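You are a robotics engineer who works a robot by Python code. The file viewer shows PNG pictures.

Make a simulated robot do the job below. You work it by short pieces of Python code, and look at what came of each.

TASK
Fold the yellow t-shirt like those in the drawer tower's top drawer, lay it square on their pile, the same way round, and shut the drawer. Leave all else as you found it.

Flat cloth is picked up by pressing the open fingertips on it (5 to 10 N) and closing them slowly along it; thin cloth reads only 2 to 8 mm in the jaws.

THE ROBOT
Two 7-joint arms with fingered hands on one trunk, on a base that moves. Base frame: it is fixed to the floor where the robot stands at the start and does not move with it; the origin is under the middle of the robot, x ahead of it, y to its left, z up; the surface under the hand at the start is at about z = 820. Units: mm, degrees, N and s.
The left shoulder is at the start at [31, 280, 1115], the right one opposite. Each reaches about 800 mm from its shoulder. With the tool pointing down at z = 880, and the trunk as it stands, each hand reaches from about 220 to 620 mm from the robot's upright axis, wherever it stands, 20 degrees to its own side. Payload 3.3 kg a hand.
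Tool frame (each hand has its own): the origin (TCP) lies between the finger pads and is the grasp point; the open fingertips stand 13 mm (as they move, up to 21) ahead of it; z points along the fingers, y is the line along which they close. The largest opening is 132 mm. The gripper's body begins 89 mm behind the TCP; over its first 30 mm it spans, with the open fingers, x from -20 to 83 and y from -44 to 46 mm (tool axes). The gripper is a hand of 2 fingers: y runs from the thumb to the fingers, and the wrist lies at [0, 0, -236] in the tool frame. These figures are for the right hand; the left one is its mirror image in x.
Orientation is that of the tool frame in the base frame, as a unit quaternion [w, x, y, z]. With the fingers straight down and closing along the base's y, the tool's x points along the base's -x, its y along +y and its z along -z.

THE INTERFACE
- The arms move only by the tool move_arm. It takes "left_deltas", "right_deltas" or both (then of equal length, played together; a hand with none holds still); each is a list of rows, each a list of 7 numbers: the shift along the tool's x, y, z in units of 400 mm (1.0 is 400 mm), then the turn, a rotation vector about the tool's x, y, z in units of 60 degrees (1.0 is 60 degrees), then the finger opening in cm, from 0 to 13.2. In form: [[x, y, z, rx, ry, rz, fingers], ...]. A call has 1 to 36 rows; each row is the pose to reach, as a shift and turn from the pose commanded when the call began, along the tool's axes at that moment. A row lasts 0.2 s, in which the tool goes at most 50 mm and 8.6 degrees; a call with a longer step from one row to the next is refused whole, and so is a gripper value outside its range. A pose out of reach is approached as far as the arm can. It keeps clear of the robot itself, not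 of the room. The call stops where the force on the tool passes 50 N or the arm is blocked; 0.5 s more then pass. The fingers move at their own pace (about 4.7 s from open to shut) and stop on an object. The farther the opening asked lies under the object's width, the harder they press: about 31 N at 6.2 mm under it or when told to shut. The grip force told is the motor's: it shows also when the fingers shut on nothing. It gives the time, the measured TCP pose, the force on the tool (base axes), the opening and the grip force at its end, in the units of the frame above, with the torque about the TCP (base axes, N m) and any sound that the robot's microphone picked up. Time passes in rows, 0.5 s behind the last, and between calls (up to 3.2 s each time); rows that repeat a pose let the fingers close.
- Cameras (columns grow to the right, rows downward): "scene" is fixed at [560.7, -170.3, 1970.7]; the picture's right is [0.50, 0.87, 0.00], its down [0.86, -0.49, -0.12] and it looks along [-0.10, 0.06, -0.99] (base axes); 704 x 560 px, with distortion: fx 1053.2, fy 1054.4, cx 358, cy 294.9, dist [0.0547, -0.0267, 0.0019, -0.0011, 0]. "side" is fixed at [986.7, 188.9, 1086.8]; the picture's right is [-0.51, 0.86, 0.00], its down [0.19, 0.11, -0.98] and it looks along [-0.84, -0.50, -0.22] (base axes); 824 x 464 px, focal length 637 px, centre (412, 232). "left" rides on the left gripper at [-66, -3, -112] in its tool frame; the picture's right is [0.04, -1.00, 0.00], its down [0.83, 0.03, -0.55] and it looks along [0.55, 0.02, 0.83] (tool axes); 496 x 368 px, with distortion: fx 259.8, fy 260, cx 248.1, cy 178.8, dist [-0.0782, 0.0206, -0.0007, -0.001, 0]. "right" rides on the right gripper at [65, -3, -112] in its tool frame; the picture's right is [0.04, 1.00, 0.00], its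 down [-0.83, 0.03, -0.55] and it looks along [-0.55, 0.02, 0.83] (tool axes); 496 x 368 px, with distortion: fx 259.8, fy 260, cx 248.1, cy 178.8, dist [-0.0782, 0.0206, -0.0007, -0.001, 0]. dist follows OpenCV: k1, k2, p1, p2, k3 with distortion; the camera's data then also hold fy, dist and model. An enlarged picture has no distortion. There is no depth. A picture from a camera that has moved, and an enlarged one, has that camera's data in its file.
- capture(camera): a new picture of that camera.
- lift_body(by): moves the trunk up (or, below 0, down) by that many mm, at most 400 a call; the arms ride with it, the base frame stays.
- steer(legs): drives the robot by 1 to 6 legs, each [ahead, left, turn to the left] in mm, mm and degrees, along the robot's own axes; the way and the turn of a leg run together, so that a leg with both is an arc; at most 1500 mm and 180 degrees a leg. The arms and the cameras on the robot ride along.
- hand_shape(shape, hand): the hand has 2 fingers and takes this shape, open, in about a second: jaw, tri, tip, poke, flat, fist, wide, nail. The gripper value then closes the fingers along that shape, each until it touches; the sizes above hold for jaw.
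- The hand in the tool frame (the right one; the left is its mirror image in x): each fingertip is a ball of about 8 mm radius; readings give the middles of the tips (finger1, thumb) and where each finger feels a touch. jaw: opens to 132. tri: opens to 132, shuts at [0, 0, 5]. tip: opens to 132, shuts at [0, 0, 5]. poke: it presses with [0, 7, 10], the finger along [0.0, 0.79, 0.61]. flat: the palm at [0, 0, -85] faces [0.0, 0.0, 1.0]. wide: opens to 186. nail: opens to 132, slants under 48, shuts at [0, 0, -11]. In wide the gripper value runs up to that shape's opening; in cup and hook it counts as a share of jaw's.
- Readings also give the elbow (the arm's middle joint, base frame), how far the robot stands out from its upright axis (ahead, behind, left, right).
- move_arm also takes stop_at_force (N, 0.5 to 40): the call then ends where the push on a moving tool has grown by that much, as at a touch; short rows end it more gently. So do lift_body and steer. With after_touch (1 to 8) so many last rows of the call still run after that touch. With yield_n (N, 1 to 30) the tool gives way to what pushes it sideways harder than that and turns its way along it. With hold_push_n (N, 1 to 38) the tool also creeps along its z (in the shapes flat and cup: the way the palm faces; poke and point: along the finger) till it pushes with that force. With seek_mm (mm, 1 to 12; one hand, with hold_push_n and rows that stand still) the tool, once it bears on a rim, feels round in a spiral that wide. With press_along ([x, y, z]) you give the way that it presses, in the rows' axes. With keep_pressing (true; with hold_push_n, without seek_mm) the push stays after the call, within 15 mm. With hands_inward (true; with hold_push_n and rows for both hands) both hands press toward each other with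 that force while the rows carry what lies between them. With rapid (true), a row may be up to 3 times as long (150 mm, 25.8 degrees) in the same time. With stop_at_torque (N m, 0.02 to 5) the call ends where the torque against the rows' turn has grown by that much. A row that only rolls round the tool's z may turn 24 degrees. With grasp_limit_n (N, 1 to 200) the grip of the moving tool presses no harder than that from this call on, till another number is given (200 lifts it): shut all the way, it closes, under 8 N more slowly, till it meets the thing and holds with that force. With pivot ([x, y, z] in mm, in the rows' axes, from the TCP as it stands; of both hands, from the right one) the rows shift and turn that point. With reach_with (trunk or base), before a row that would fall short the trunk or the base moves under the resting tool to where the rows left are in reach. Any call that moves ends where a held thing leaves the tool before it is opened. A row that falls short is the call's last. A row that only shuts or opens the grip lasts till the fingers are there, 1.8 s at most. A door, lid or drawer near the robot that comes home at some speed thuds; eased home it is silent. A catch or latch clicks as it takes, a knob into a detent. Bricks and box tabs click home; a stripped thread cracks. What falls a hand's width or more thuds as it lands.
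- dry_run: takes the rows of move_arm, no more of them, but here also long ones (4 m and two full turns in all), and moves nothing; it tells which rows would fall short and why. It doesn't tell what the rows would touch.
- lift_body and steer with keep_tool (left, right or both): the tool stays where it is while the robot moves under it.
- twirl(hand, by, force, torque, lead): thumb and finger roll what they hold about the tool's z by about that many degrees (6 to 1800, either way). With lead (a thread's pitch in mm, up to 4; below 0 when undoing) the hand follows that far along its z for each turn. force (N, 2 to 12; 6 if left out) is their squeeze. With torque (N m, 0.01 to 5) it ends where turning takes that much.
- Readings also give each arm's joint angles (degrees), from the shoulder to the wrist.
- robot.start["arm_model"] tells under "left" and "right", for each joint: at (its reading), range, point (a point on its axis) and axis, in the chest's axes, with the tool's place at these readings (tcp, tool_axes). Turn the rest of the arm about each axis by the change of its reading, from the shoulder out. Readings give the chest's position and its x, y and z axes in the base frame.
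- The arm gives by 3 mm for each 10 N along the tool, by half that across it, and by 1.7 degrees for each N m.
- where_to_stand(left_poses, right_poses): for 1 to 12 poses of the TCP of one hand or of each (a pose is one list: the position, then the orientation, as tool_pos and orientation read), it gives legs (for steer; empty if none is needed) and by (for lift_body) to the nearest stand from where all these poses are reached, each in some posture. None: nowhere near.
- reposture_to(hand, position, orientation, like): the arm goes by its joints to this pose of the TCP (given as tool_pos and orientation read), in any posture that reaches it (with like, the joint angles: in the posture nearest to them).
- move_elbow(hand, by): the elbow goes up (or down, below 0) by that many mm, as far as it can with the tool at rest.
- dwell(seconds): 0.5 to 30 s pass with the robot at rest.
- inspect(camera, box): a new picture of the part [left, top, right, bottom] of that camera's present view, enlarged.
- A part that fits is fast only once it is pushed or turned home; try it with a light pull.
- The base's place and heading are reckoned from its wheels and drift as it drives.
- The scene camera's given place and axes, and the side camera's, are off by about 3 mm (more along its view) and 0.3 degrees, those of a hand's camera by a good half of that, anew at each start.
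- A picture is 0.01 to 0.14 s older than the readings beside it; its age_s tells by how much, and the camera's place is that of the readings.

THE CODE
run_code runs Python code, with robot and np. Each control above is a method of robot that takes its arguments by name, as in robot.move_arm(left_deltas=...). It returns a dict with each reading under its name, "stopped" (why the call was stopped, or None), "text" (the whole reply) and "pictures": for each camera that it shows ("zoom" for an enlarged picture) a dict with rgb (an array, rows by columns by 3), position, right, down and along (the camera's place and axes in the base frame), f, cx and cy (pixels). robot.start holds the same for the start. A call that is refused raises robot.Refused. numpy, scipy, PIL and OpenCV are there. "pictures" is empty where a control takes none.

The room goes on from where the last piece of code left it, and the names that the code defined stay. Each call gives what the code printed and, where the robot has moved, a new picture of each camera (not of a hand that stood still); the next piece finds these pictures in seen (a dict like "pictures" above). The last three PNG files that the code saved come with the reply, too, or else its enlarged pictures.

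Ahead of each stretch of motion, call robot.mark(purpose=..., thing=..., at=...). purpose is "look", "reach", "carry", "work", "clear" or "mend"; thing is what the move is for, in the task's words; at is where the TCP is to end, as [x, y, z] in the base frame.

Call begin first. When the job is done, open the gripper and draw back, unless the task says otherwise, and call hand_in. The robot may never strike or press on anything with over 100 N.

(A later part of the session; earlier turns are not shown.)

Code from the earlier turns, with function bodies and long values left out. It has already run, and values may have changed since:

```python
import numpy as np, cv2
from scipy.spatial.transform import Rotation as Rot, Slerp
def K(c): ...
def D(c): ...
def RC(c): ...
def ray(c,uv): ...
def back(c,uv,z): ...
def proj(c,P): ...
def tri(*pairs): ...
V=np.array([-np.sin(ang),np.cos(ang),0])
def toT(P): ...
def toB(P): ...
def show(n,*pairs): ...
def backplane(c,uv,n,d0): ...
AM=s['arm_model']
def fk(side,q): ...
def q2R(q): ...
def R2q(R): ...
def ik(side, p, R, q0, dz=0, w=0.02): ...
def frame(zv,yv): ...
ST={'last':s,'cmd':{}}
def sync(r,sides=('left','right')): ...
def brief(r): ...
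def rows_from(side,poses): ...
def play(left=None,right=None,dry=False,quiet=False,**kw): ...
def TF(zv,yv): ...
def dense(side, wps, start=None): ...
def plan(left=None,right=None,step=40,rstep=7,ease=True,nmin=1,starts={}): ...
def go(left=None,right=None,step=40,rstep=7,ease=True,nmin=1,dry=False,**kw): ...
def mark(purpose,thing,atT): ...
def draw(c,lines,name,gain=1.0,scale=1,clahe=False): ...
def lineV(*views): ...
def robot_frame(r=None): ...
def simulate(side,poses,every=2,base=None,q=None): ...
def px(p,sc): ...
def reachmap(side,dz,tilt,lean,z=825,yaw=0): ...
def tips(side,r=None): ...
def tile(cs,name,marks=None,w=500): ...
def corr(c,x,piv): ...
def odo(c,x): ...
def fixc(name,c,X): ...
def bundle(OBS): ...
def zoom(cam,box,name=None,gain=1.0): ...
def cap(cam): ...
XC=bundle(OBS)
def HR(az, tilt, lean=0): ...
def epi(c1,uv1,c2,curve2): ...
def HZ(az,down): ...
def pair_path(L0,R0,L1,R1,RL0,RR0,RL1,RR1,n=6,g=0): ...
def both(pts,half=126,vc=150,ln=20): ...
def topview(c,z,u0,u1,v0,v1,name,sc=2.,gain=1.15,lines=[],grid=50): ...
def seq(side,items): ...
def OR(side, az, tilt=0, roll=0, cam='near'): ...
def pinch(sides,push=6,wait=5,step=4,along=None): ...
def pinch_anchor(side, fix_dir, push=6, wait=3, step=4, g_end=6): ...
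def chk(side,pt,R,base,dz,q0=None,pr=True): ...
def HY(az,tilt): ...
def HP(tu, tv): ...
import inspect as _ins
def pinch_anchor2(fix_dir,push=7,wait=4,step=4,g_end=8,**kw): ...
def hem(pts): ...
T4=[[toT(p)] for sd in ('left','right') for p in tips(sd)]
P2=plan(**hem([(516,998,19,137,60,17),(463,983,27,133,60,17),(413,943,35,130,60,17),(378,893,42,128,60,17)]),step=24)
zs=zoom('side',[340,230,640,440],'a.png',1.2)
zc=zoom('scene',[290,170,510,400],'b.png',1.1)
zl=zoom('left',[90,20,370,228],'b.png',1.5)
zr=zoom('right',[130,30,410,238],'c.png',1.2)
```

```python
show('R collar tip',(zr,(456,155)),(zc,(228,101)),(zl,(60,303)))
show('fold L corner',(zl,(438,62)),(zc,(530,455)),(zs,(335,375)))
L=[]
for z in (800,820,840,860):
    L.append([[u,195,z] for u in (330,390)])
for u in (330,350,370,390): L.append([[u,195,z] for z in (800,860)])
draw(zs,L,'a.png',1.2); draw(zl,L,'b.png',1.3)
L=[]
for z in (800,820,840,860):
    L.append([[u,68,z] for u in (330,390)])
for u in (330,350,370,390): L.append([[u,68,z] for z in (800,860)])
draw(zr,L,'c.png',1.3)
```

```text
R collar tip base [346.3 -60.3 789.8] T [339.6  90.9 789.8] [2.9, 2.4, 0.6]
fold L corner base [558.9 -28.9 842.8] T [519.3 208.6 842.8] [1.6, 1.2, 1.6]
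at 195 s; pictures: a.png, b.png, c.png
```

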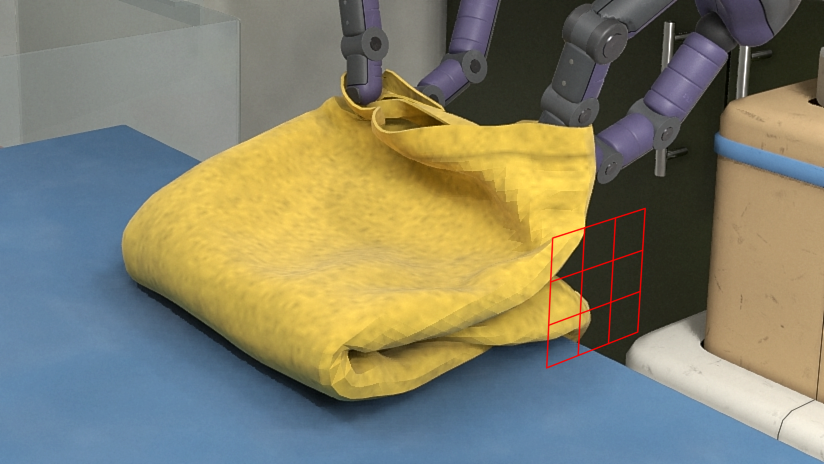

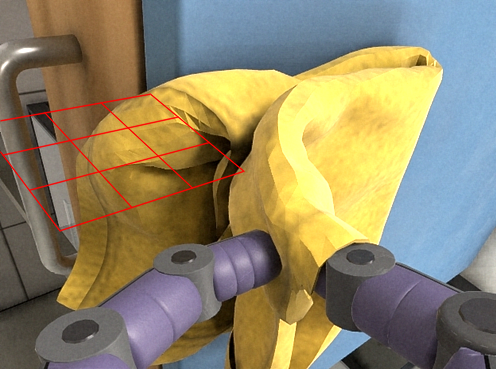

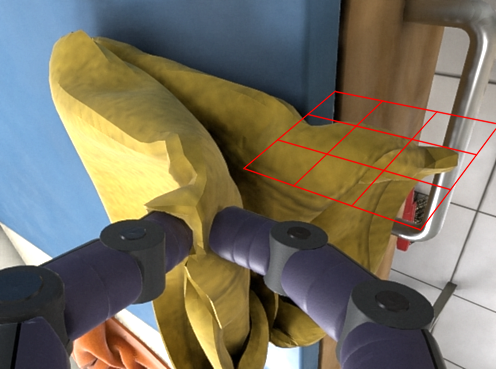

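```python
mark('work','yellow t-shirt (fold hem to shoulders)',[363,188,856])
P3=plan(left=[([367,188,872],HR(0,52,-17),0),([361,188,855],HR(0,60,-17),0)],right=[([368,68,875],HR(0,52,17),0),([362,68,860],HR(0,60,17),0)],step=16,rstep=6)
simulate('left',P3['left']); simulate('right',P3['right'])
r=play(**P3,dry=True)
```

```text
0 [373. 188. 885.] [  92.  -15. -131.  117.  -84.  -60.   65.] 0.0 elb [ 298.  317. 1223.]
1 [367. 188. 871.] [  90.  -23. -141.  111.  -84.  -62.   74.] 20.2 elb [ 282.  284. 1209.]
2 [363. 188. 860.] [  84.  -23. -144.  104.  -84.  -67.   72.] 38.3 elb [ 277.  285. 1182.]
3 [361. 188. 855.] [  81.  -23. -145.   99.  -84.  -69.   71.] 45.6 elb [ 273.  285. 1167.]
0 [374.  68. 886.] [  93.  -14. -132.  119.  -84.  -61.   66.] 0.0 elb [ 300.  -56. 1226.]
1 [368.  68. 874.] [  91.  -23. -143.  113.  -84.  -63.   77.] 20.2 elb [ 283.  -17. 1215.]
2 [364.  68. 865.] [  86.  -23. -145.  107.  -84.  -66.   75.] 39.3 elb [ 280.  -18. 1192.]
3 [362.  68. 860.] [  83.  -23. -146.  103.  -84.  -68.   74.] 47.3 elb [ 277.  -18. 1178.]
left hand would fall short: row 2, 3, 4 (row 2: the arm would meet the robot's body; short by 11.0 mm and 5.0 degrees; another posture of the arm reaches the last pose; with reach_with the robot looks for a place from which the rows are in reach)
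right hand would fall short: row 2, 3, 4 (row 2: the arm would meet the robot's body; short by 10.0 mm and 5.0 degrees; another posture of the arm reaches the last pose; with reach_with the robot looks for a place from which the rows are in reach)
left fingertips at the last pose, as now bent (base frame): [[404.0, 19.0, 849.0], [415.0, 18.0, 862.0]]
right fingertips at the last pose, as now bent (base frame): [[357.0, -88.0, 853.0], [364.0, -97.0, 867.0]]
at 195 s; pictures: scene, side
```

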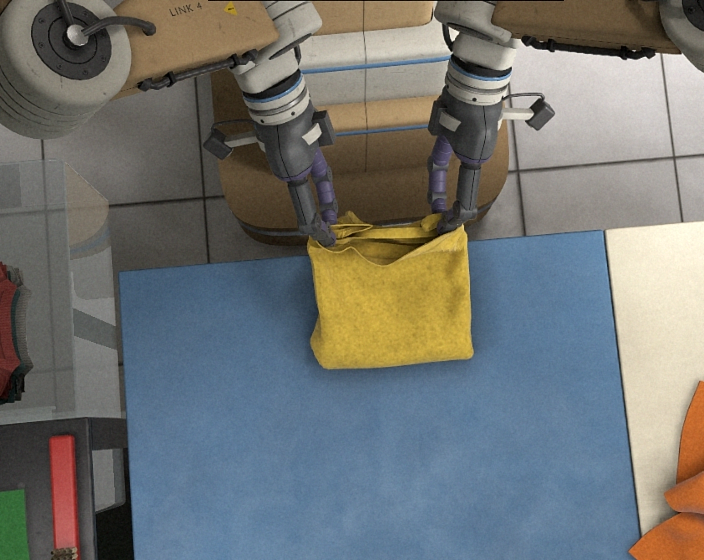

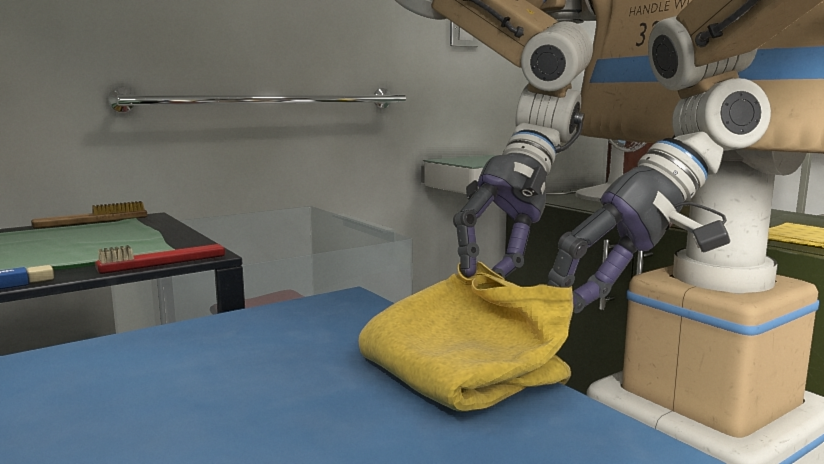

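```python
print(np.array(AM['left']['range']).round(), np.array(AM['right']['range']).round())
for b,dz in ((-13,130),(-60,130),(-100,130),(-100,60),(-100,200)):
    print('--',b,dz)
    q=np.array(ST['last']['left_joint angles'])
    q=chk('left',[378,188,893],HR(0,42,-17),(b,134,0),dz,q)
    q=chk('left',[361,188,856],HR(0,45,-17),(b,134,0),dz,q)
    q=chk('left',[325,186,870],HY(-10,55),(b,134,0),dz,q)
    q=chk('left',[325,186,830],HY(-10,72),(b,134,0),dz,q)
    q=chk('left',[372,180,828],HY(-10,72),(b,134,0),dz,q)
    q=chk('left',[372,180,828],HY(-10,72),(b,134,0),dz,[20,20,-40,110,0,0,0])
```

```text
[[ -66.  170.]
 [ -23.  147.]
 [-147.  147.]
 [   2.  144.]
 [ -84.   84.]
 [-115.  115.]
 [-172.  172.]] [[ -66.  170.]
 [ -23.  147.]
 [-147.  147.]
 [   2.  144.]
 [ -84.   84.]
 [-115.  115.]
 [-172.  172.]]
-- -13 130
left [378, 188, 893] [  89   -2 -118  118  -81  -60   44] 0.0 elb [ 310.  377. 1211.] wr [ 220.  239. 1061.]
left [361, 188, 856] [  86  -14 -132  113  -84  -65   62] 0.0 elb [ 294.  322. 1191.] wr [ 194.  237. 1016.]
left [325, 186, 870] [  89  -23 -139  113  -84  -61   54] 53.7 elb [ 281.  283. 1207.] wr [ 189.  232. 1015.]
left [325, 186, 830] [  54   -3 -129   97  -54 -115   -4] 0.0 elb [ 236.  376. 1049.] wr [104. 225. 903.]
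left [372, 180, 828] [  61   -7 -133   92  -54 -105    1] 0.0 elb [ 255.  359. 1077.] wr [151. 219. 901.]
left [372, 180, 828] [   5    7  -77   90   65  -18 -172] 0.0 elb [ 37. 422. 953.] wr [151. 219. 901.]
-- -60 130
left [378, 188, 893] [  93    4 -121  111  -56  -55   18] 0.0 elb [ 267.  411. 1231.] wr [ 220.  239. 1061.]
left [361, 188, 856] [  86    1 -126  108  -55  -65   20] 0.0 elb [ 262.  395. 1193.] wr [ 194.  237. 1016.]
left [325, 186, 870] [ 56  12 -98 113 -57 -96 -32] 0.0 elb [ 204.  447. 1065.] wr [ 134.  220. 1006.]
left [325, 186, 830] [  62   -6 -134   94  -51 -105   -1] 0.0 elb [ 212.  364. 1081.] wr [104. 225. 903.]
left [372, 180, 828] [  69  -11 -140   87  -48  -93    4] 0.0 elb [ 224.  341. 1110.] wr [151. 219. 901.]
left [372, 180, 828] [  14    7  -79   84   62  -24 -164] 0.0 elb [ 35. 422. 959.] wr [151. 219. 901.]
-- -100 130
left [378, 188, 893] [  96    5 -125  104  -43  -49    7] 0.0 elb [ 228.  418. 1244.] wr [ 220.  239. 1061.]
left [361, 188, 856] [  90    2 -130  102  -39  -58    7] 0.0 elb [ 226.  403. 1211.] wr [ 194.  237. 1016.]
left [325, 186, 870] [  66    9 -104  106  -61  -85  -20] 0.0 elb [ 192.  432. 1107.] wr [ 134.  220. 1005.]
left [325, 186, 830] [  68   -9 -139   89  -49  -96    3] 0.0 elb [ 185.  349. 1107.] wr [104. 225. 903.]
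left [372, 180, 828] [  74  -14 -147   82  -39  -84    3] 1.0 elb [ 191.  328. 1132.] wr [150. 218. 902.]
left [372, 180, 828] [  24    7  -86   77   60  -31 -153] 0.0 elb [ 40. 423. 972.] wr [151. 219. 901.]
-- -100 60
left [378, 188, 893] [ 100   10 -110  111  -62  -45   13] 0.0 elb [ 226.  437. 1200.] wr [ 220.  239. 1061.]
left [361, 188, 856] [  94    6 -115  111  -62  -55   17] 0.0 elb [ 228.  422. 1167.] wr [ 194.  237. 1016.]
left [325, 186, 870] [ 105  -23 -133  116  -84  -52   54] 1.7 elb [ 194.  282. 1208.] wr [ 136.  220. 1006.]
left [325, 186, 830] [  64    4 -112  104  -71 -106   -2] 0.0 elb [ 186.  406. 1024.] wr [104. 225. 903.]
left [372, 180, 828] [  77   -5 -127   95  -64  -91    8] 0.0 elb [ 208.  366. 1081.] wr [151. 219. 901.]
left [372, 180, 828] [  22    8  -78   95   64  -37 -172] 0.0 elb [ 36. 429. 901.] wr [151. 219. 901.]
-- -100 200
left [378, 188, 893] [  92   -4 -142   94  -26  -48    7] 0.0 elb [ 224.  378. 1287.] wr [ 220.  239. 1061.]
left [361, 188, 856] [  84   -7 -146   90  -23  -55    7] 0.0 elb [ 216.  364. 1249.] wr [ 194.  237. 1016.]
left [325, 186, 870] [  75   -7 -135   93  -46  -75   -2] 0.0 elb [ 201.  359. 1207.] wr [ 134.  220. 1005.]
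left [325, 186, 830] [  60  -16 -147   73  -47  -89    7] 23.8 elb [ 154.  317. 1147.] wr [ 96. 212. 924.]
left [372, 180, 828] [  49   -5 -147   54   49  -65  -82] 0.0 elb [ 126.  376. 1097.] wr [151. 219. 901.]
left [372, 180, 828] [  26    0  -97   50   58  -27 -129] 0.0 elb [  46.  387. 1046.] wr [151. 219. 901.]
at 195 s; pictures: none, as the robot has not moved
```

```python
P3=plan(left=[([367,188,872],HR(0,41,-17),0),([361,188,853],HR(0,40,-17),0)],right=[([368,68,875],HR(0,41,17),0),([361,68,858],HR(0,40,17),0)],step=16,rstep=6)
d=play(**P3,dry=True)
if 'fall short' not in d['text']:
    mark('work','yellow t-shirt (fold hem to shoulders)',[361,188,853])
    r=play(**P3)
    zs=zoom('side',[340,230,640,440],'a.png',1.2)
    zl=zoom('left',[90,40,370,248],'b.png',1.4); zr=zoom('right',[130,40,410,248],'c.png',1.2)
```

```text
every row is in reach
left fingertips at the last pose, as now bent (base frame): [[402.0, 20.0, 848.0], [417.0, 16.0, 857.0]]
right fingertips at the last pose, as now bent (base frame): [[354.0, -87.0, 851.0], [365.0, -96.0, 861.0]]
t 196.1 stopped None base [44.7, 126.8, -24.9] chest [50.7, 125.4, 1245.5]
  left T [360.9 188.1 852.9] z [0.65, -0.22, -0.73] y [-0.76, -0.19, -0.62] F(T) [-0.2 -0.1 -0.2] open 8.7 grip 15.8 q [82, -1, -122, 113, -67, -63, 31] elb [ 294.  388. 1188.]
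  right T [360.8  67.6 857.9] z [0.64, 0.23, -0.73] y [-0.76, 0.19, -0.62] F(T) [ 0.6  0.5 -0.2] open 4.1 grip 6.8 q [87, -1, -128, 117, -63, -62, 34] elb [ 298. -118. 1211.]
   left joints allow a turn about the tool's z of [70.0, -360.0]
   right joints allow a turn about the tool's z of [360.0, -60.0]
at 197 s; pictures: scene, right, left, side, a.png, b.png, c.png
```

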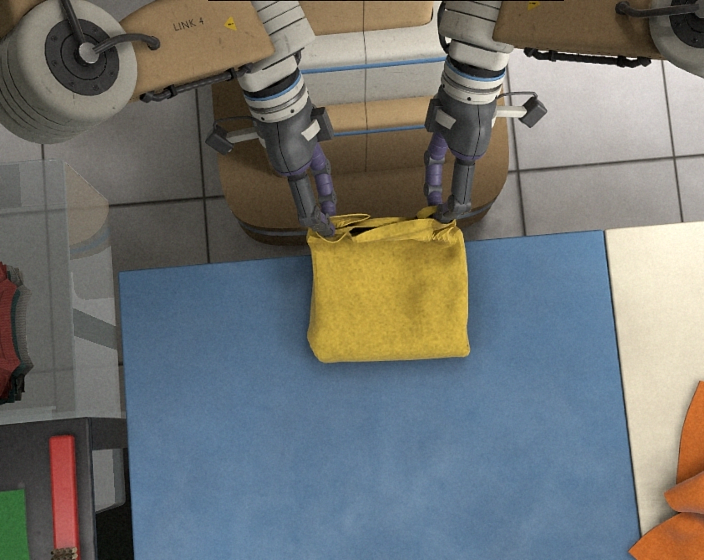

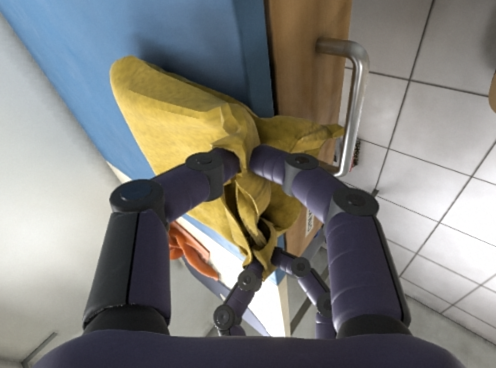

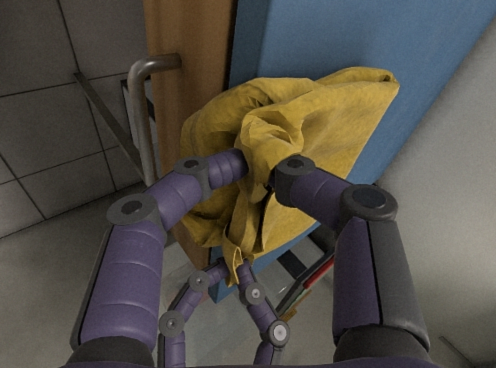

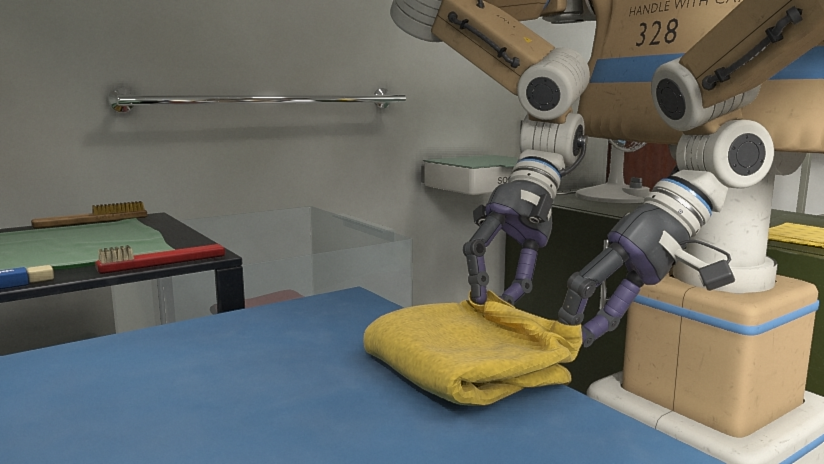

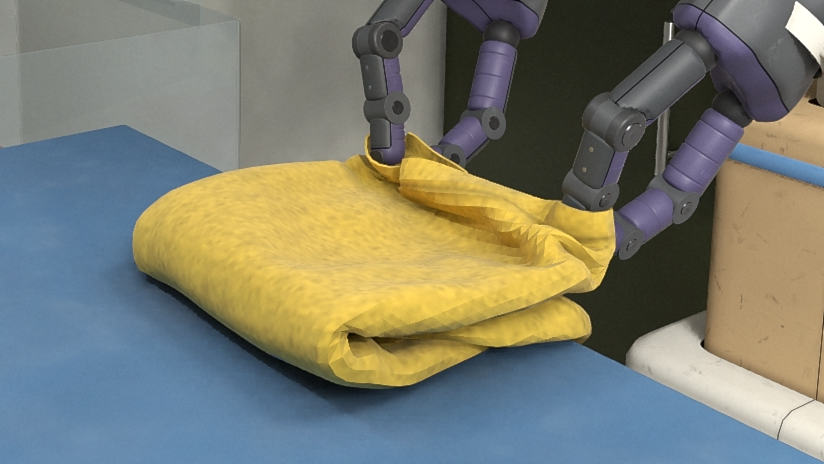

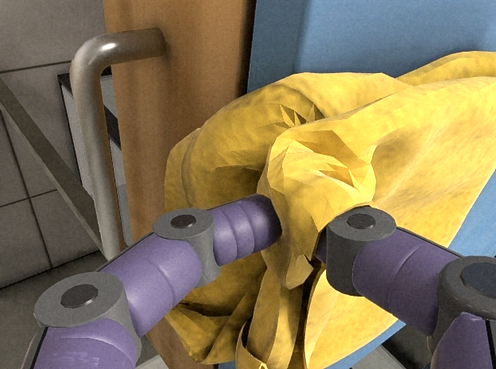

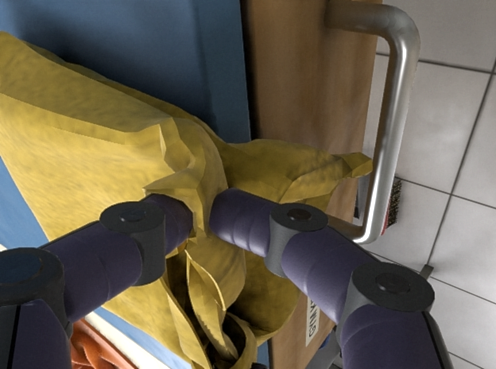

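```python
zc=zoom('scene',[290,170,510,400],None,1.1)
topview(zc,842,300,560,10,260,'a.png',sc=3,gain=1.05)
print('collar tip (v=91 plane)',toT(backplane(zr,(371,160),V,91.)))
print('collar tip (v=88 plane)',toT(backplane(zr,(371,160),V,88.)))
L=[]
for z in (800,820,840,860):
    L.append([[u,208,z] for u in (350,520)])
for u in (350,390,440,480,520): L.append([[u,208,z] for z in (800,860)])
draw(zs,L,'b.png',1.2)
```

```text
collar tip (v=91 plane) [344.9  91.  780.8]
collar tip (v=88 plane) [343.5  88.  784.6]
at 197 s; pictures: a.png, b.png
```

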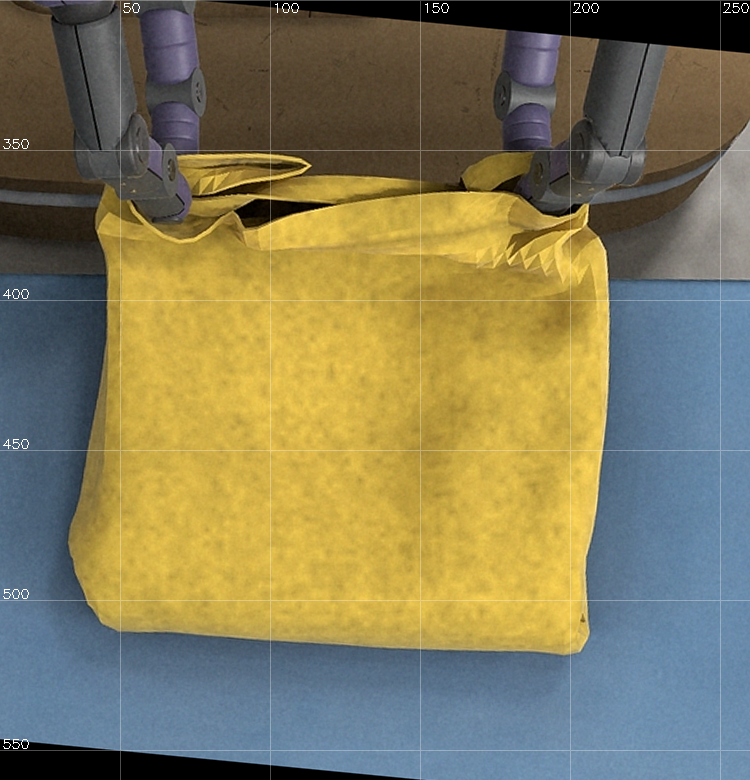

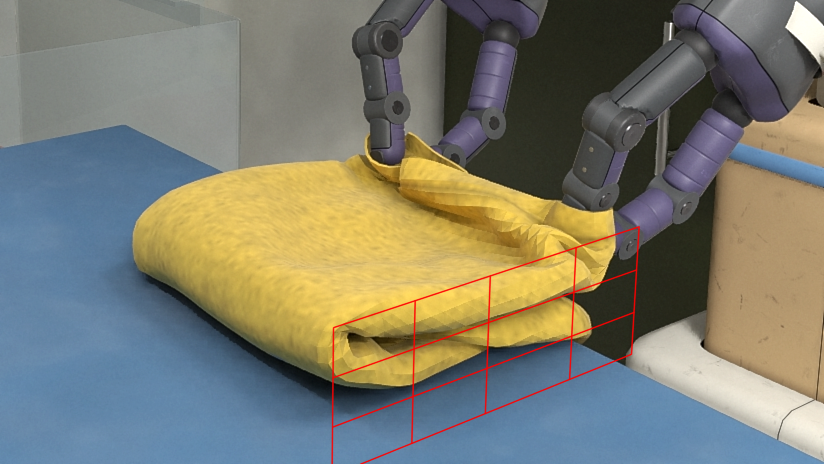

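```python
a={}
for sd in ('left','right'):
    p,R,g=ST['cmd'][sd]; y=R[:,1]   # y points to the lower finger
    rows=[]
    for g,sh in ((16,2),(22,5),(28,8),(34,11),(40,13)):
        rows.append((p+y*sh,R,g))
    p1=p+y*13
    for du,dz,g in ((0,6,46),(-2,16,52),(-4,26,58),(-5,30,64)):
        rows.append((p1+toB([du,0,dz]),R,g))
    a[sd]=rows
d=play(**a,dry=True)
if 'fall short' not in d['text']:
    mark('clear','yellow t-shirt',toT(a['left'][-1][0]))
    r=play(**a)
    zs=zoom('side',[340,230,640,440],'a.png',1.2)
    zc=zoom('scene',[290,170,510,400],None,1.1)
    topview(zc,845,300,560,10,260,'b.png',sc=3,gain=1.05)
```

```text
every row is in reach
left fingertips at the last pose, as now bent (base frame): [[388.0, 24.0, 870.0], [402.0, 20.0, 879.0]]
right fingertips at the last pose, as now bent (base frame): [[341.0, -78.0, 873.0], [352.0, -87.0, 883.0]]
t 199.2 stopped None base [44.7, 126.8, -24.9] chest [50.5, 125.7, 1245.4]
  left T [345.5 186.  875.2] z [0.64, -0.22, -0.73] y [-0.77, -0.19, -0.61] F(T) [ 0.2 -0.1 -0.6] open 62.9 grip 0.0 q [86, -7, -123, 118, -81, -60, 51] elb [ 293.  356. 1209.]
  right T [346.1  70.1 880.4] z [0.64, 0.23, -0.73] y [-0.77, 0.19, -0.62] F(T) [0.  0.4 0. ] open 63.2 grip 0.1 q [90, -7, -127, 122, -78, -60, 54] elb [ 294.  -85. 1227.]
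   left joints allow a turn about the tool's z of [80.0, -120.0]
   right joints allow a turn about the tool's z of [120.0, -80.0]
at 199 s; pictures: scene, right, left, side, a.png, b.png
```

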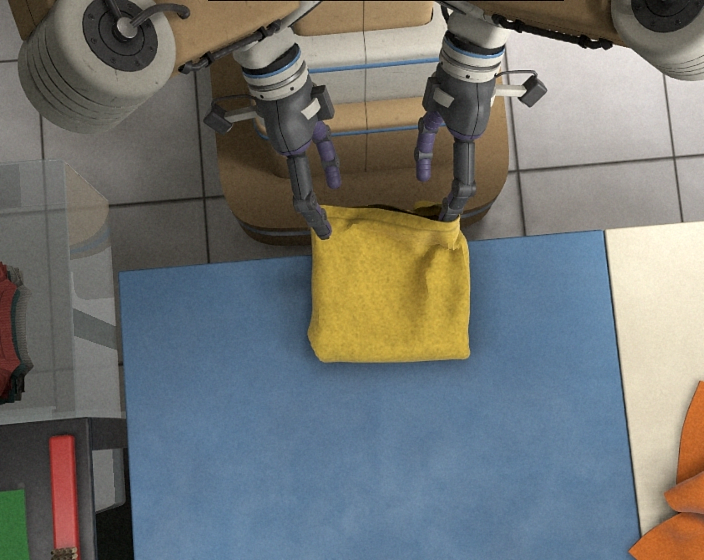

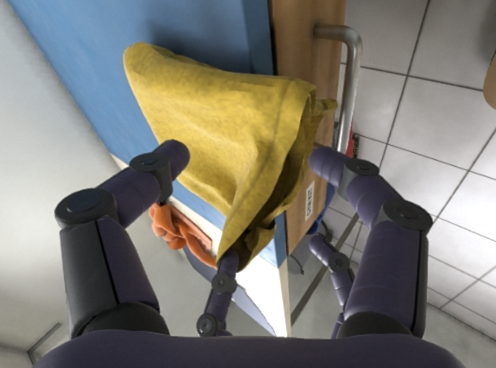

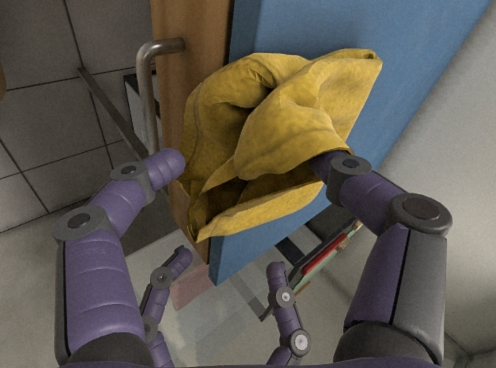

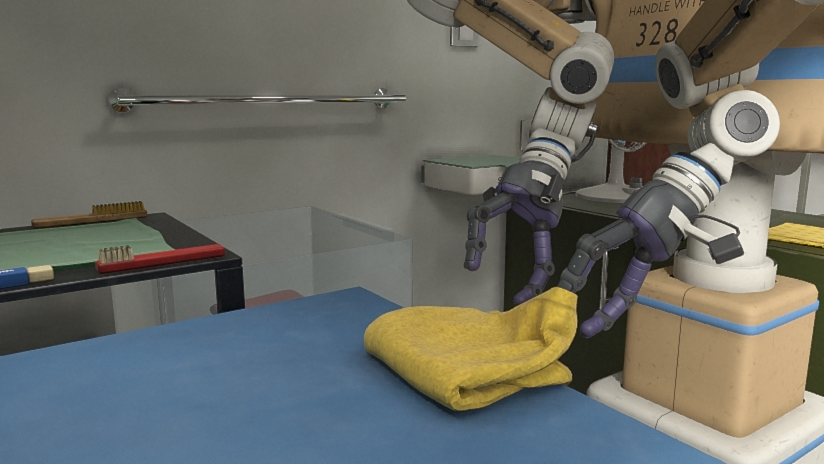

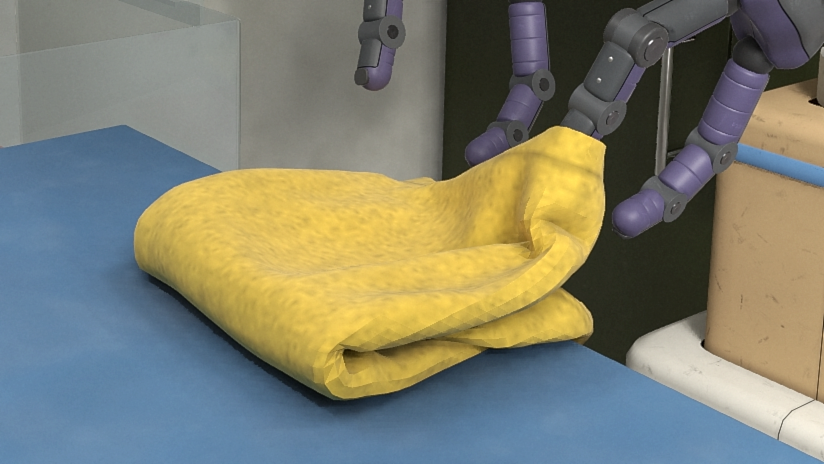

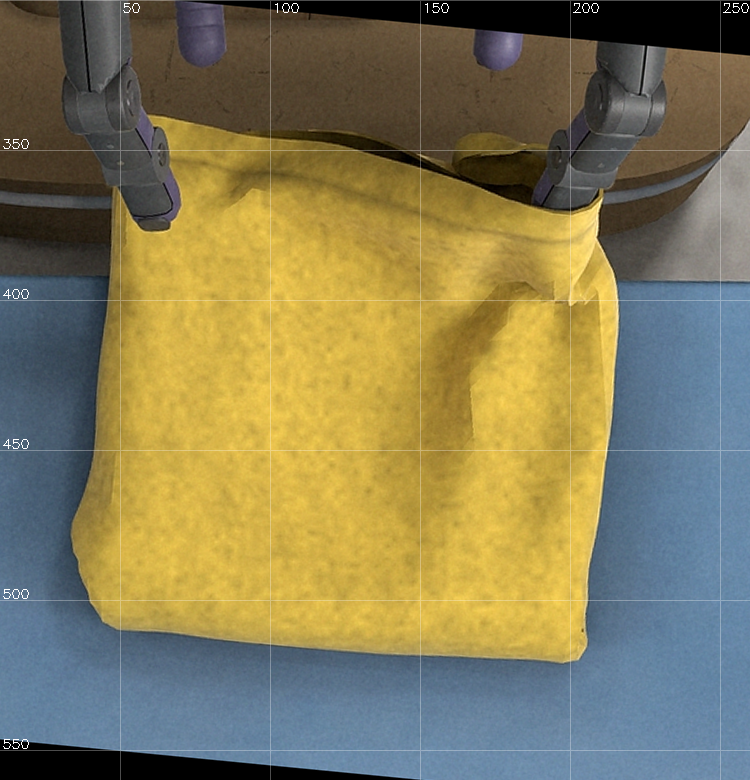

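```python
mark('clear','yellow t-shirt',[345,186,875])
r=robot.steer(legs=[[-60,0,0]],keep_tool='left'); sync(r); brief(r)
print(toT([*r['robot x, y, heading'][:2],0]), toT(tips('left')))
zs=zoom('side',[340,230,640,440],'a.png',1.2)
```

```text
t 201.4 stopped None base [-8.3, 155.3, -25.1] chest [-2.6, 150.9, 1245.4]
  left T [346.7 186.7 874.9] z [0.64, -0.22, -0.73] y [-0.77, -0.19, -0.61] F(T) [-0.1  0.  -0.6] open 62.9 grip 0.0 q [90, 3, -124, 110, -52, -54, 18] elb [ 242.  406. 1228.]
  right T [287.4  70.4 880. ] z [0.64, 0.23, -0.73] y [-0.77, 0.19, -0.62] F(T) [ 0.2 -0.1 -0.2] open 63.2 grip 0.1 q [90, -7, -127, 122, -78, -60, 54] elb [ 235.  -85. 1227.]
[-72.8 137.4   0. ] [[319.5 178.2 846.1]
 [381.3 193.7 895.1]]
at 201 s; pictures: scene, right, side, a.png
```

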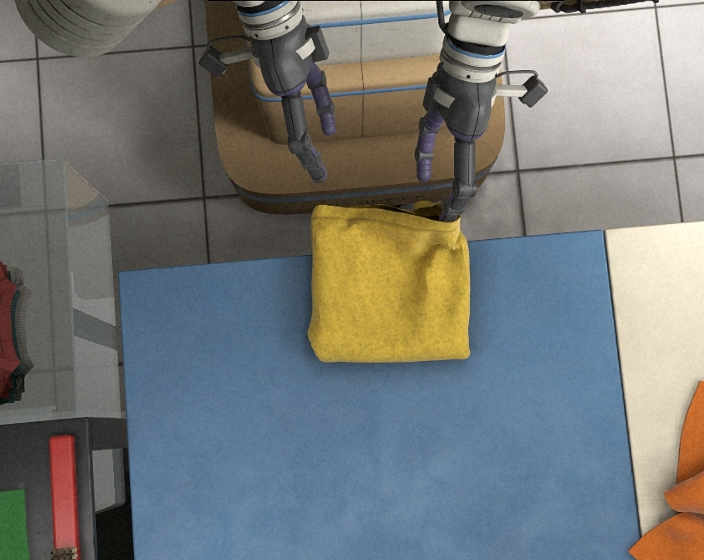

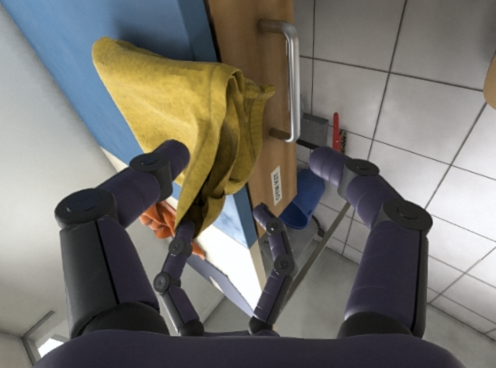

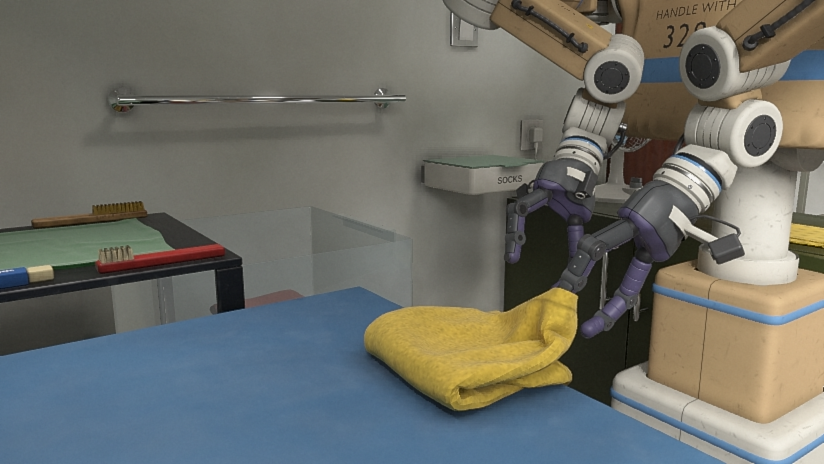

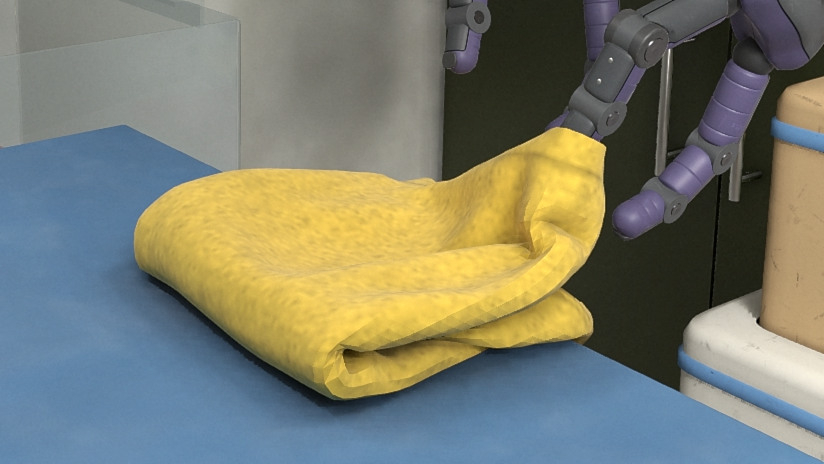

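```python
from scipy.spatial.transform import Slerp
def mixR(A,B,t): return Slerp([0,1],Rot.from_matrix([A,B]))(t).as_matrix()
RL0,RR0=ST['cmd']['left'][1],ST['cmd']['right'][1]
GL,GR=HY(-10,72),HY(10,72)
P4=plan(left=[([331,185,847],mixR(RL0,GL,.15),63),([311,186,833],mixR(RL0,GL,.4),63),([300,184,827],mixR(RL0,GL,.7),76),([300,181,826],GL,90)],
        right=[([293,72,866],mixR(RR0,GR,.1),66),([299,74,848],mixR(RR0,GR,.35),72),([300,76,834],mixR(RR0,GR,.68),82),([300,78,826],GR,90)],step=16,rstep=5)
simulate('left',P4['left'],1); simulate('right',P4['right'],1)
d=play(**P4,dry=True)
```

```text
0 [343. 186. 866.] [  89.    1. -124.  110.  -57.  -59.   21.] 0.0 elb [ 253.  397. 1210.]
1 [335. 185. 852.] [  85.   -2. -125.  109.  -60.  -64.   23.] 0.0 elb [ 249.  386. 1191.]
2 [325. 185. 842.] [  79.   -3. -124.  107.  -69.  -71.   27.] 0.0 elb [ 241.  377. 1160.]
3 [314. 186. 835.] [  67.    0. -115.  104.  -78.  -84.   22.] 0.0 elb [ 219.  393. 1105.]
4 [307. 186. 831.] [  60.    1. -113.  102.  -79.  -93.   16.] 0.0 elb [ 203.  397. 1079.]
5 [301. 185. 828.] [  57.    0. -114.   99.  -78.  -99.   14.] 0.0 elb [ 193.  393. 1065.]
6 [300. 184. 827.] [  55.   -1. -116.   96.  -77. -104.   13.] 0.0 elb [ 186.  385. 1058.]
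7 [300. 183. 826.] [  54.   -3. -119.   92.  -76. -108.   13.] 0.0 elb [ 180.  376. 1052.]
8 [300. 182. 826.] [  53.   -5. -122.   89.  -76. -110.   13.] 0.0 elb [ 175.  370. 1049.]
9 [300. 181. 826.] [  53.   -5. -123.   87.  -75. -112.   13.] 0.0 elb [ 173.  366. 1047.]
0 [289.  71. 877.] [  91.  -10. -128.  122.  -83.  -61.   60.] 0.0 elb [ 243.  -71. 1216.]
1 [292.  72. 870.] [  90.  -12. -131.  120.  -84.  -62.   62.] 0.0 elb [ 240.  -60. 1210.]
2 [295.  73. 861.] [  90.  -21. -139.  117.  -84.  -62.   71.] 0.0 elb [ 226.  -22. 1211.]
3 [298.  74. 851.] [  87.  -23. -143.  111.  -84.  -64.   69.] 9.0 elb [ 219.  -15. 1194.]
4 [299.  75. 843.] [  83.  -23. -145.  106.  -84.  -68.   65.] 20.6 elb [ 215.  -15. 1176.]
5 [300.  75. 838.] [  78.  -23. -147.   99.  -84.  -71.   61.] 31.3 elb [ 209.  -16. 1156.]
6 [300.  76. 833.] [  56.    2. -116.  100.  -77. -104.   12.] 0.0 elb [ 188. -129. 1060.]
7 [300.  77. 829.] [  55.   -0. -119.   95.  -76. -108.   13.] 0.0 elb [ 182. -117. 1055.]
8 [300.  78. 827.] [  54.   -2. -122.   92.  -76. -111.   13.] 0.0 elb [ 177. -109. 1051.]
9 [300.  78. 826.] [  53.   -3. -124.   90.  -75. -112.   13.] 0.0 elb [ 174. -105. 1049.]
right hand would fall short: row 4, 5, 6, 7, 8, 9, 10 (row 4: the arm would meet the robot's body; short by 8.0 mm and 4.0 degrees; another posture of the arm reaches the last pose; with reach_with the robot looks for a place from which the rows are in reach)
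left fingertips at the last pose, as now bent (base frame): [[342.0, 42.0, 787.0], [362.0, 28.0, 863.0]]
right fingertips at the last pose, as now bent (base frame): [[297.0, -53.0, 787.0], [320.0, -60.0, 863.0]]
at 201 s; pictures: scene, side
```

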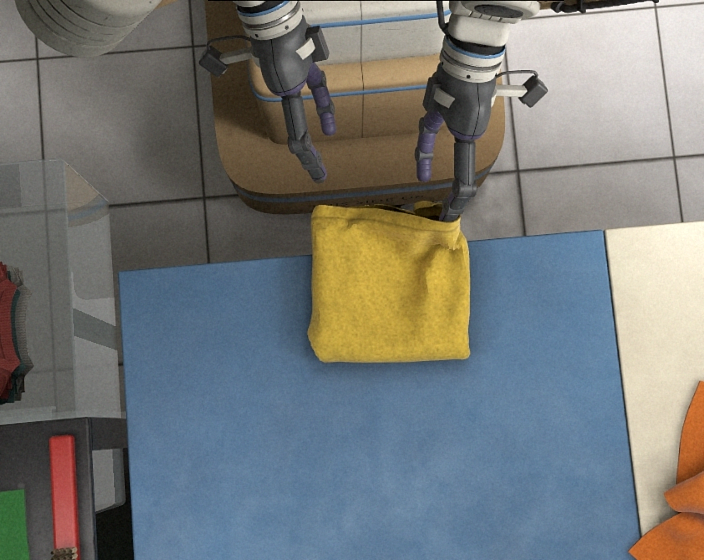

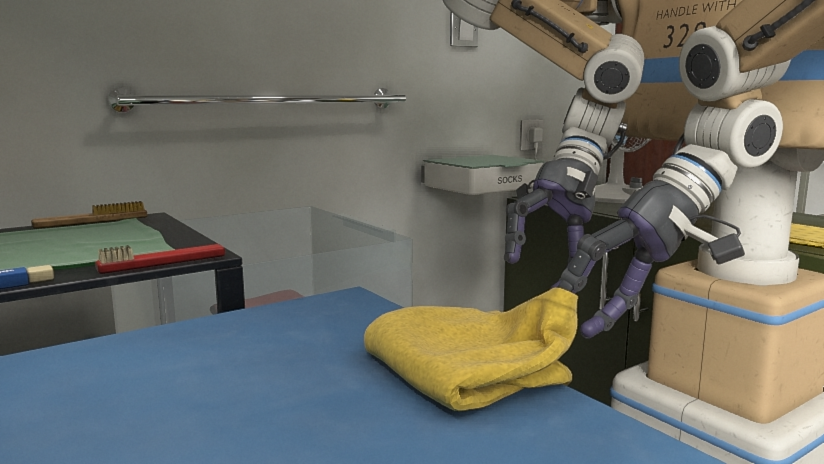

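```python
P4=plan(left=[([331,185,847],mixR(RL0,GL,.15),63),([311,186,833],mixR(RL0,GL,.4),63),([302,184,827],mixR(RL0,GL,.7),76),([302,181,826],GL,90)],
        right=[([312,72,858],mixR(RR0,GR,.05),66),([318,74,838],mixR(RR0,GR,.3),72),([311,76,830],mixR(RR0,GR,.65),82),([304,78,826],GR,90)],step=16,rstep=5)
simulate('right',P4['right'],1)
d=play(**P4,dry=True)
```

```text
0 [296.  71. 874.] [  91.   -7. -128.  121.  -77.  -61.   51.] 0.0 elb [ 247.  -87. 1218.]
1 [309.  72. 863.] [  91.   -6. -130.  117.  -67.  -62.   42.] 0.0 elb [ 248.  -94. 1218.]
2 [315.  73. 851.] [  88.   -8. -133.  113.  -67.  -65.   41.] 0.0 elb [ 245.  -84. 1203.]
3 [318.  74. 839.] [  82.  -10. -133.  108.  -76.  -71.   45.] 0.0 elb [ 235.  -73. 1171.]
4 [317.  75. 834.] [  68.   -1. -120.  103.  -84.  -85.   31.] 0.0 elb [ 219. -113. 1110.]
5 [313.  75. 831.] [  61.    1. -116.  100.  -84.  -95.   23.] 0.0 elb [ 202. -122. 1081.]
6 [310.  76. 829.] [  58.    0. -117.   97.  -83. -102.   19.] 0.0 elb [ 191. -119. 1066.]
7 [307.  77. 827.] [  55.   -1. -119.   93.  -81. -107.   17.] 0.0 elb [ 182. -113. 1056.]
8 [305.  78. 826.] [  53.   -3. -121.   90.  -80. -111.   17.] 0.0 elb [ 175. -107. 1049.]
9 [304.  78. 826.] [  53.   -3. -122.   88.  -80. -113.   16.] 0.0 elb [ 172. -104. 1046.]
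every row is in reach
left fingertips at the last pose, as now bent (base frame): [[344.0, 42.0, 787.0], [364.0, 28.0, 863.0]]
right fingertips at the last pose, as now bent (base frame): [[300.0, -55.0, 787.0], [324.0, -61.0, 863.0]]
at 201 s; pictures: scene, side
```

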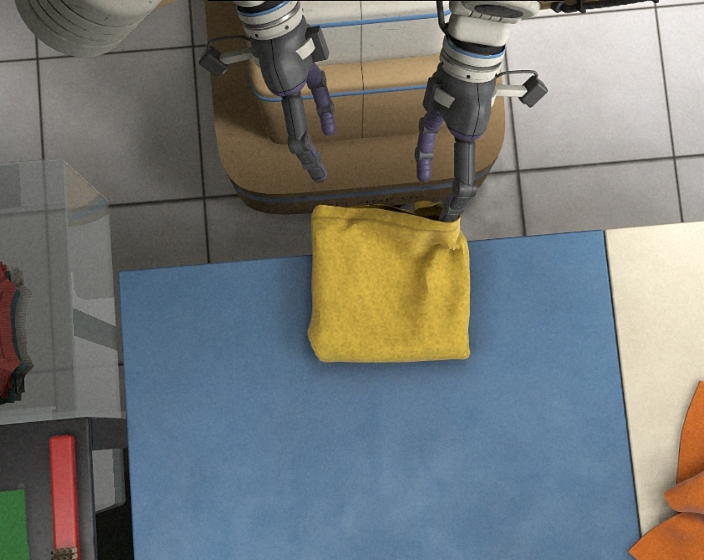

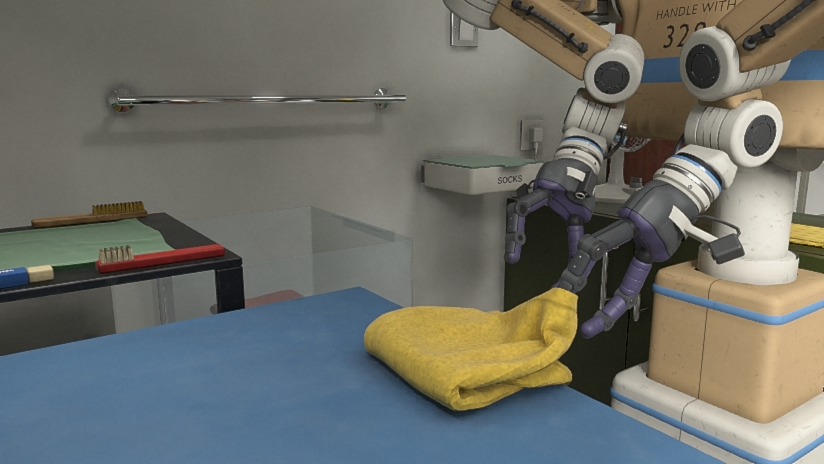

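```python
mark('clear','yellow t-shirt',toT(P4['left'][3][0]))
r=play(left=P4['left'][:4],right=P4['right'][:4])
print(toT(tips('left')),toT(tips('right')))
zs=zoom('side',[340,230,640,440],'a.png',1.2)
```

```text
t 203.3 stopped None base [-8.1, 155.2, -25.1] chest [-3.0, 150.8, 1245.4]
  left T [311.6 185.9 833.9] z [0.78, -0.19, -0.6] y [-0.62, -0.11, -0.78] F(T) [ 0.1 -0.  -0.5] open 63.2 grip 0.2 q [68, -2, -120, 103, -76, -82, 26] elb [ 213.  381. 1122.]
  right T [317.3  73.8 839.7] z [0.75, 0.19, -0.64] y [-0.66, 0.13, -0.74] F(T) [ 0.3 -0.2 -0.2] open 71.3 grip 0.0 q [78, -4, -128, 107, -70, -73, 32] elb [ 227. -102. 1164.]
   left joints allow a turn about the tool's z of [50.0, -360.0]
   right joints allow a turn about the tool's z of [360.0, -40.0]
[[291.2 180.9 799.3]
 [341.2 189.8 861.6]] [[292.7  80.1 803.8]
 [350.9  68.9 869.6]]
at 203 s; pictures: scene, right, left, side, a.png
```

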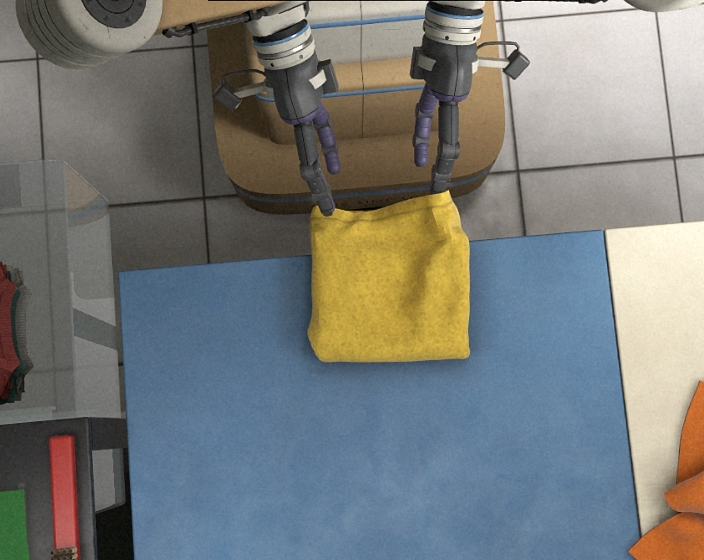

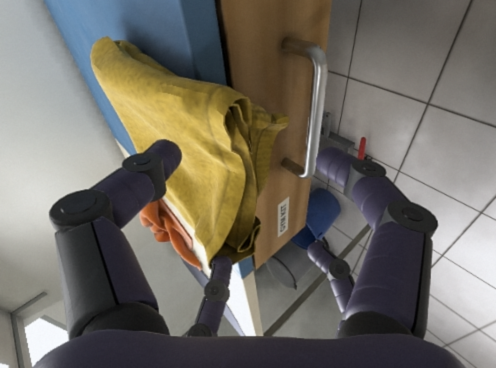

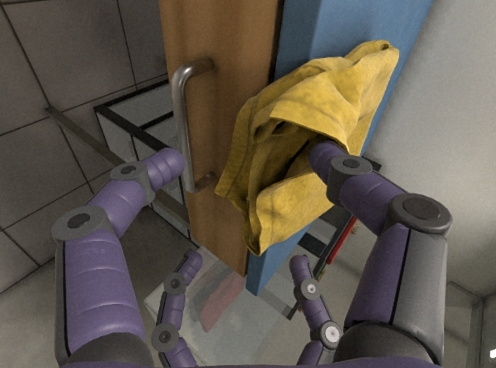

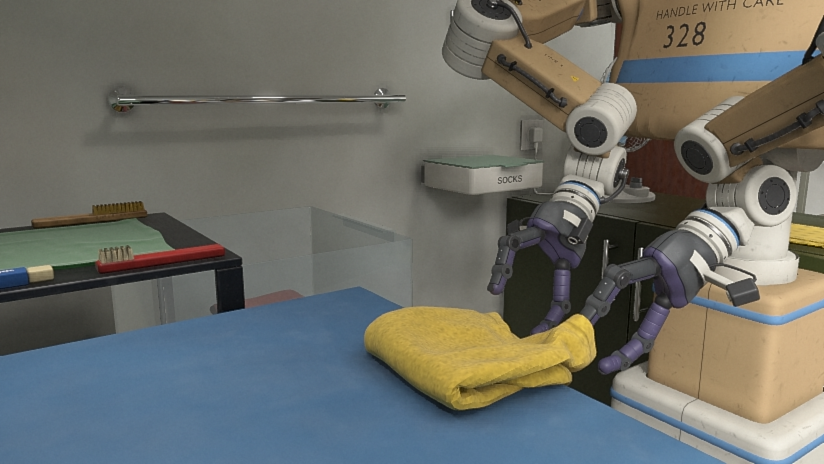

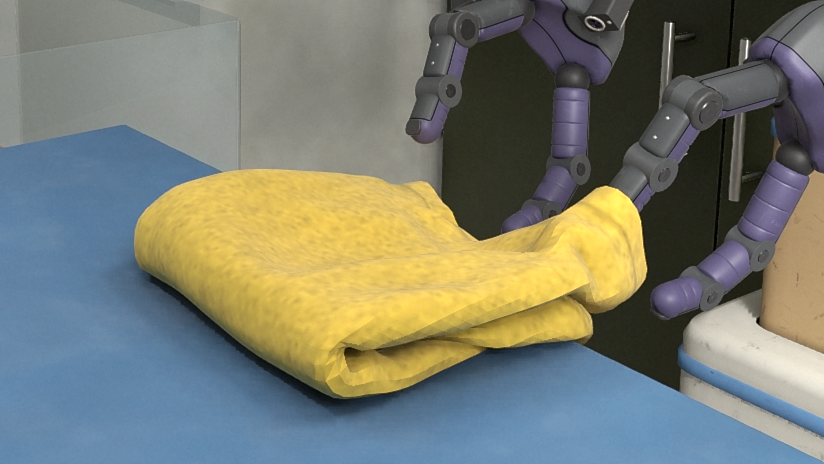

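```python
RL1,RR1=ST['cmd']['left'][1],ST['cmd']['right'][1]
P5=plan(left=[([297,185,826],mixR(RL1,GL,.25),63),([289,184,822],mixR(RL1,GL,.55),63),([294,182,824],mixR(RL1,GL,.85),80),([302,181,826],GL,92)],
        right=[([315,75,834],mixR(RR1,GR,.25),76),([311,76,830],mixR(RR1,GR,.55),82),([307,77,827],mixR(RR1,GR,.85),88),([304,78,826],GR,92)],step=11,rstep=4)
d=play(**P5,dry=True)
if 'fall short' not in d['text']:
    mark('reach','yellow t-shirt (collar end)',[302,181,826])
    r=play(**P5)
    print(toT(tips('left')),toT(tips('right')))
    zs=zoom('side',[340,230,640,440],'a.png',1.2)
    zl=zoom('left',[150,30,410,280],'b.png',1.4); zr=zoom('right',[80,30,340,280],'c.png',1.2)
```

```text
every row is in reach
left fingertips at the last pose, as now bent (base frame): [[344.0, 42.0, 787.0], [364.0, 28.0, 863.0]]
right fingertips at the last pose, as now bent (base frame): [[299.0, -55.0, 783.0], [326.0, -62.0, 868.0]]
t 206.3 stopped None base [-8.1, 155.2, -25.1] chest [-3.6, 151.2, 1245.5]
  left T [301.6 180.8 826.2] z [0.94, -0.16, -0.3] y [-0.3, 0.05, -0.95] F(T) [ 0.1  0.2 -1.1] open 89.0 grip 0.1 q [54, -6, -127, 88, -70, -108, 11] elb [ 171.  360. 1062.]
  right T [303.2  77.5 826.1] z [0.94, 0.16, -0.31] y [-0.3, -0.05, -0.95] F(T) [-0.   0.3 -0.3] open 89.9 grip 0.1 q [55, -5, -127, 89, -71, -108, 13] elb [ 172.  -99. 1062.]
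   left joints allow a turn about the tool's z of [190.0, -190.0]
   right joints allow a turn about the tool's z of [190.0, -190.0]
[[291.1 182.1 774.3]
 [322.8 176.9 876.8]] [[291.5  76.1 774.1]
 [324.5  81.  875.8]]
at 206 s; pictures: scene, right, left, side, a.png, b.png, c.png
```

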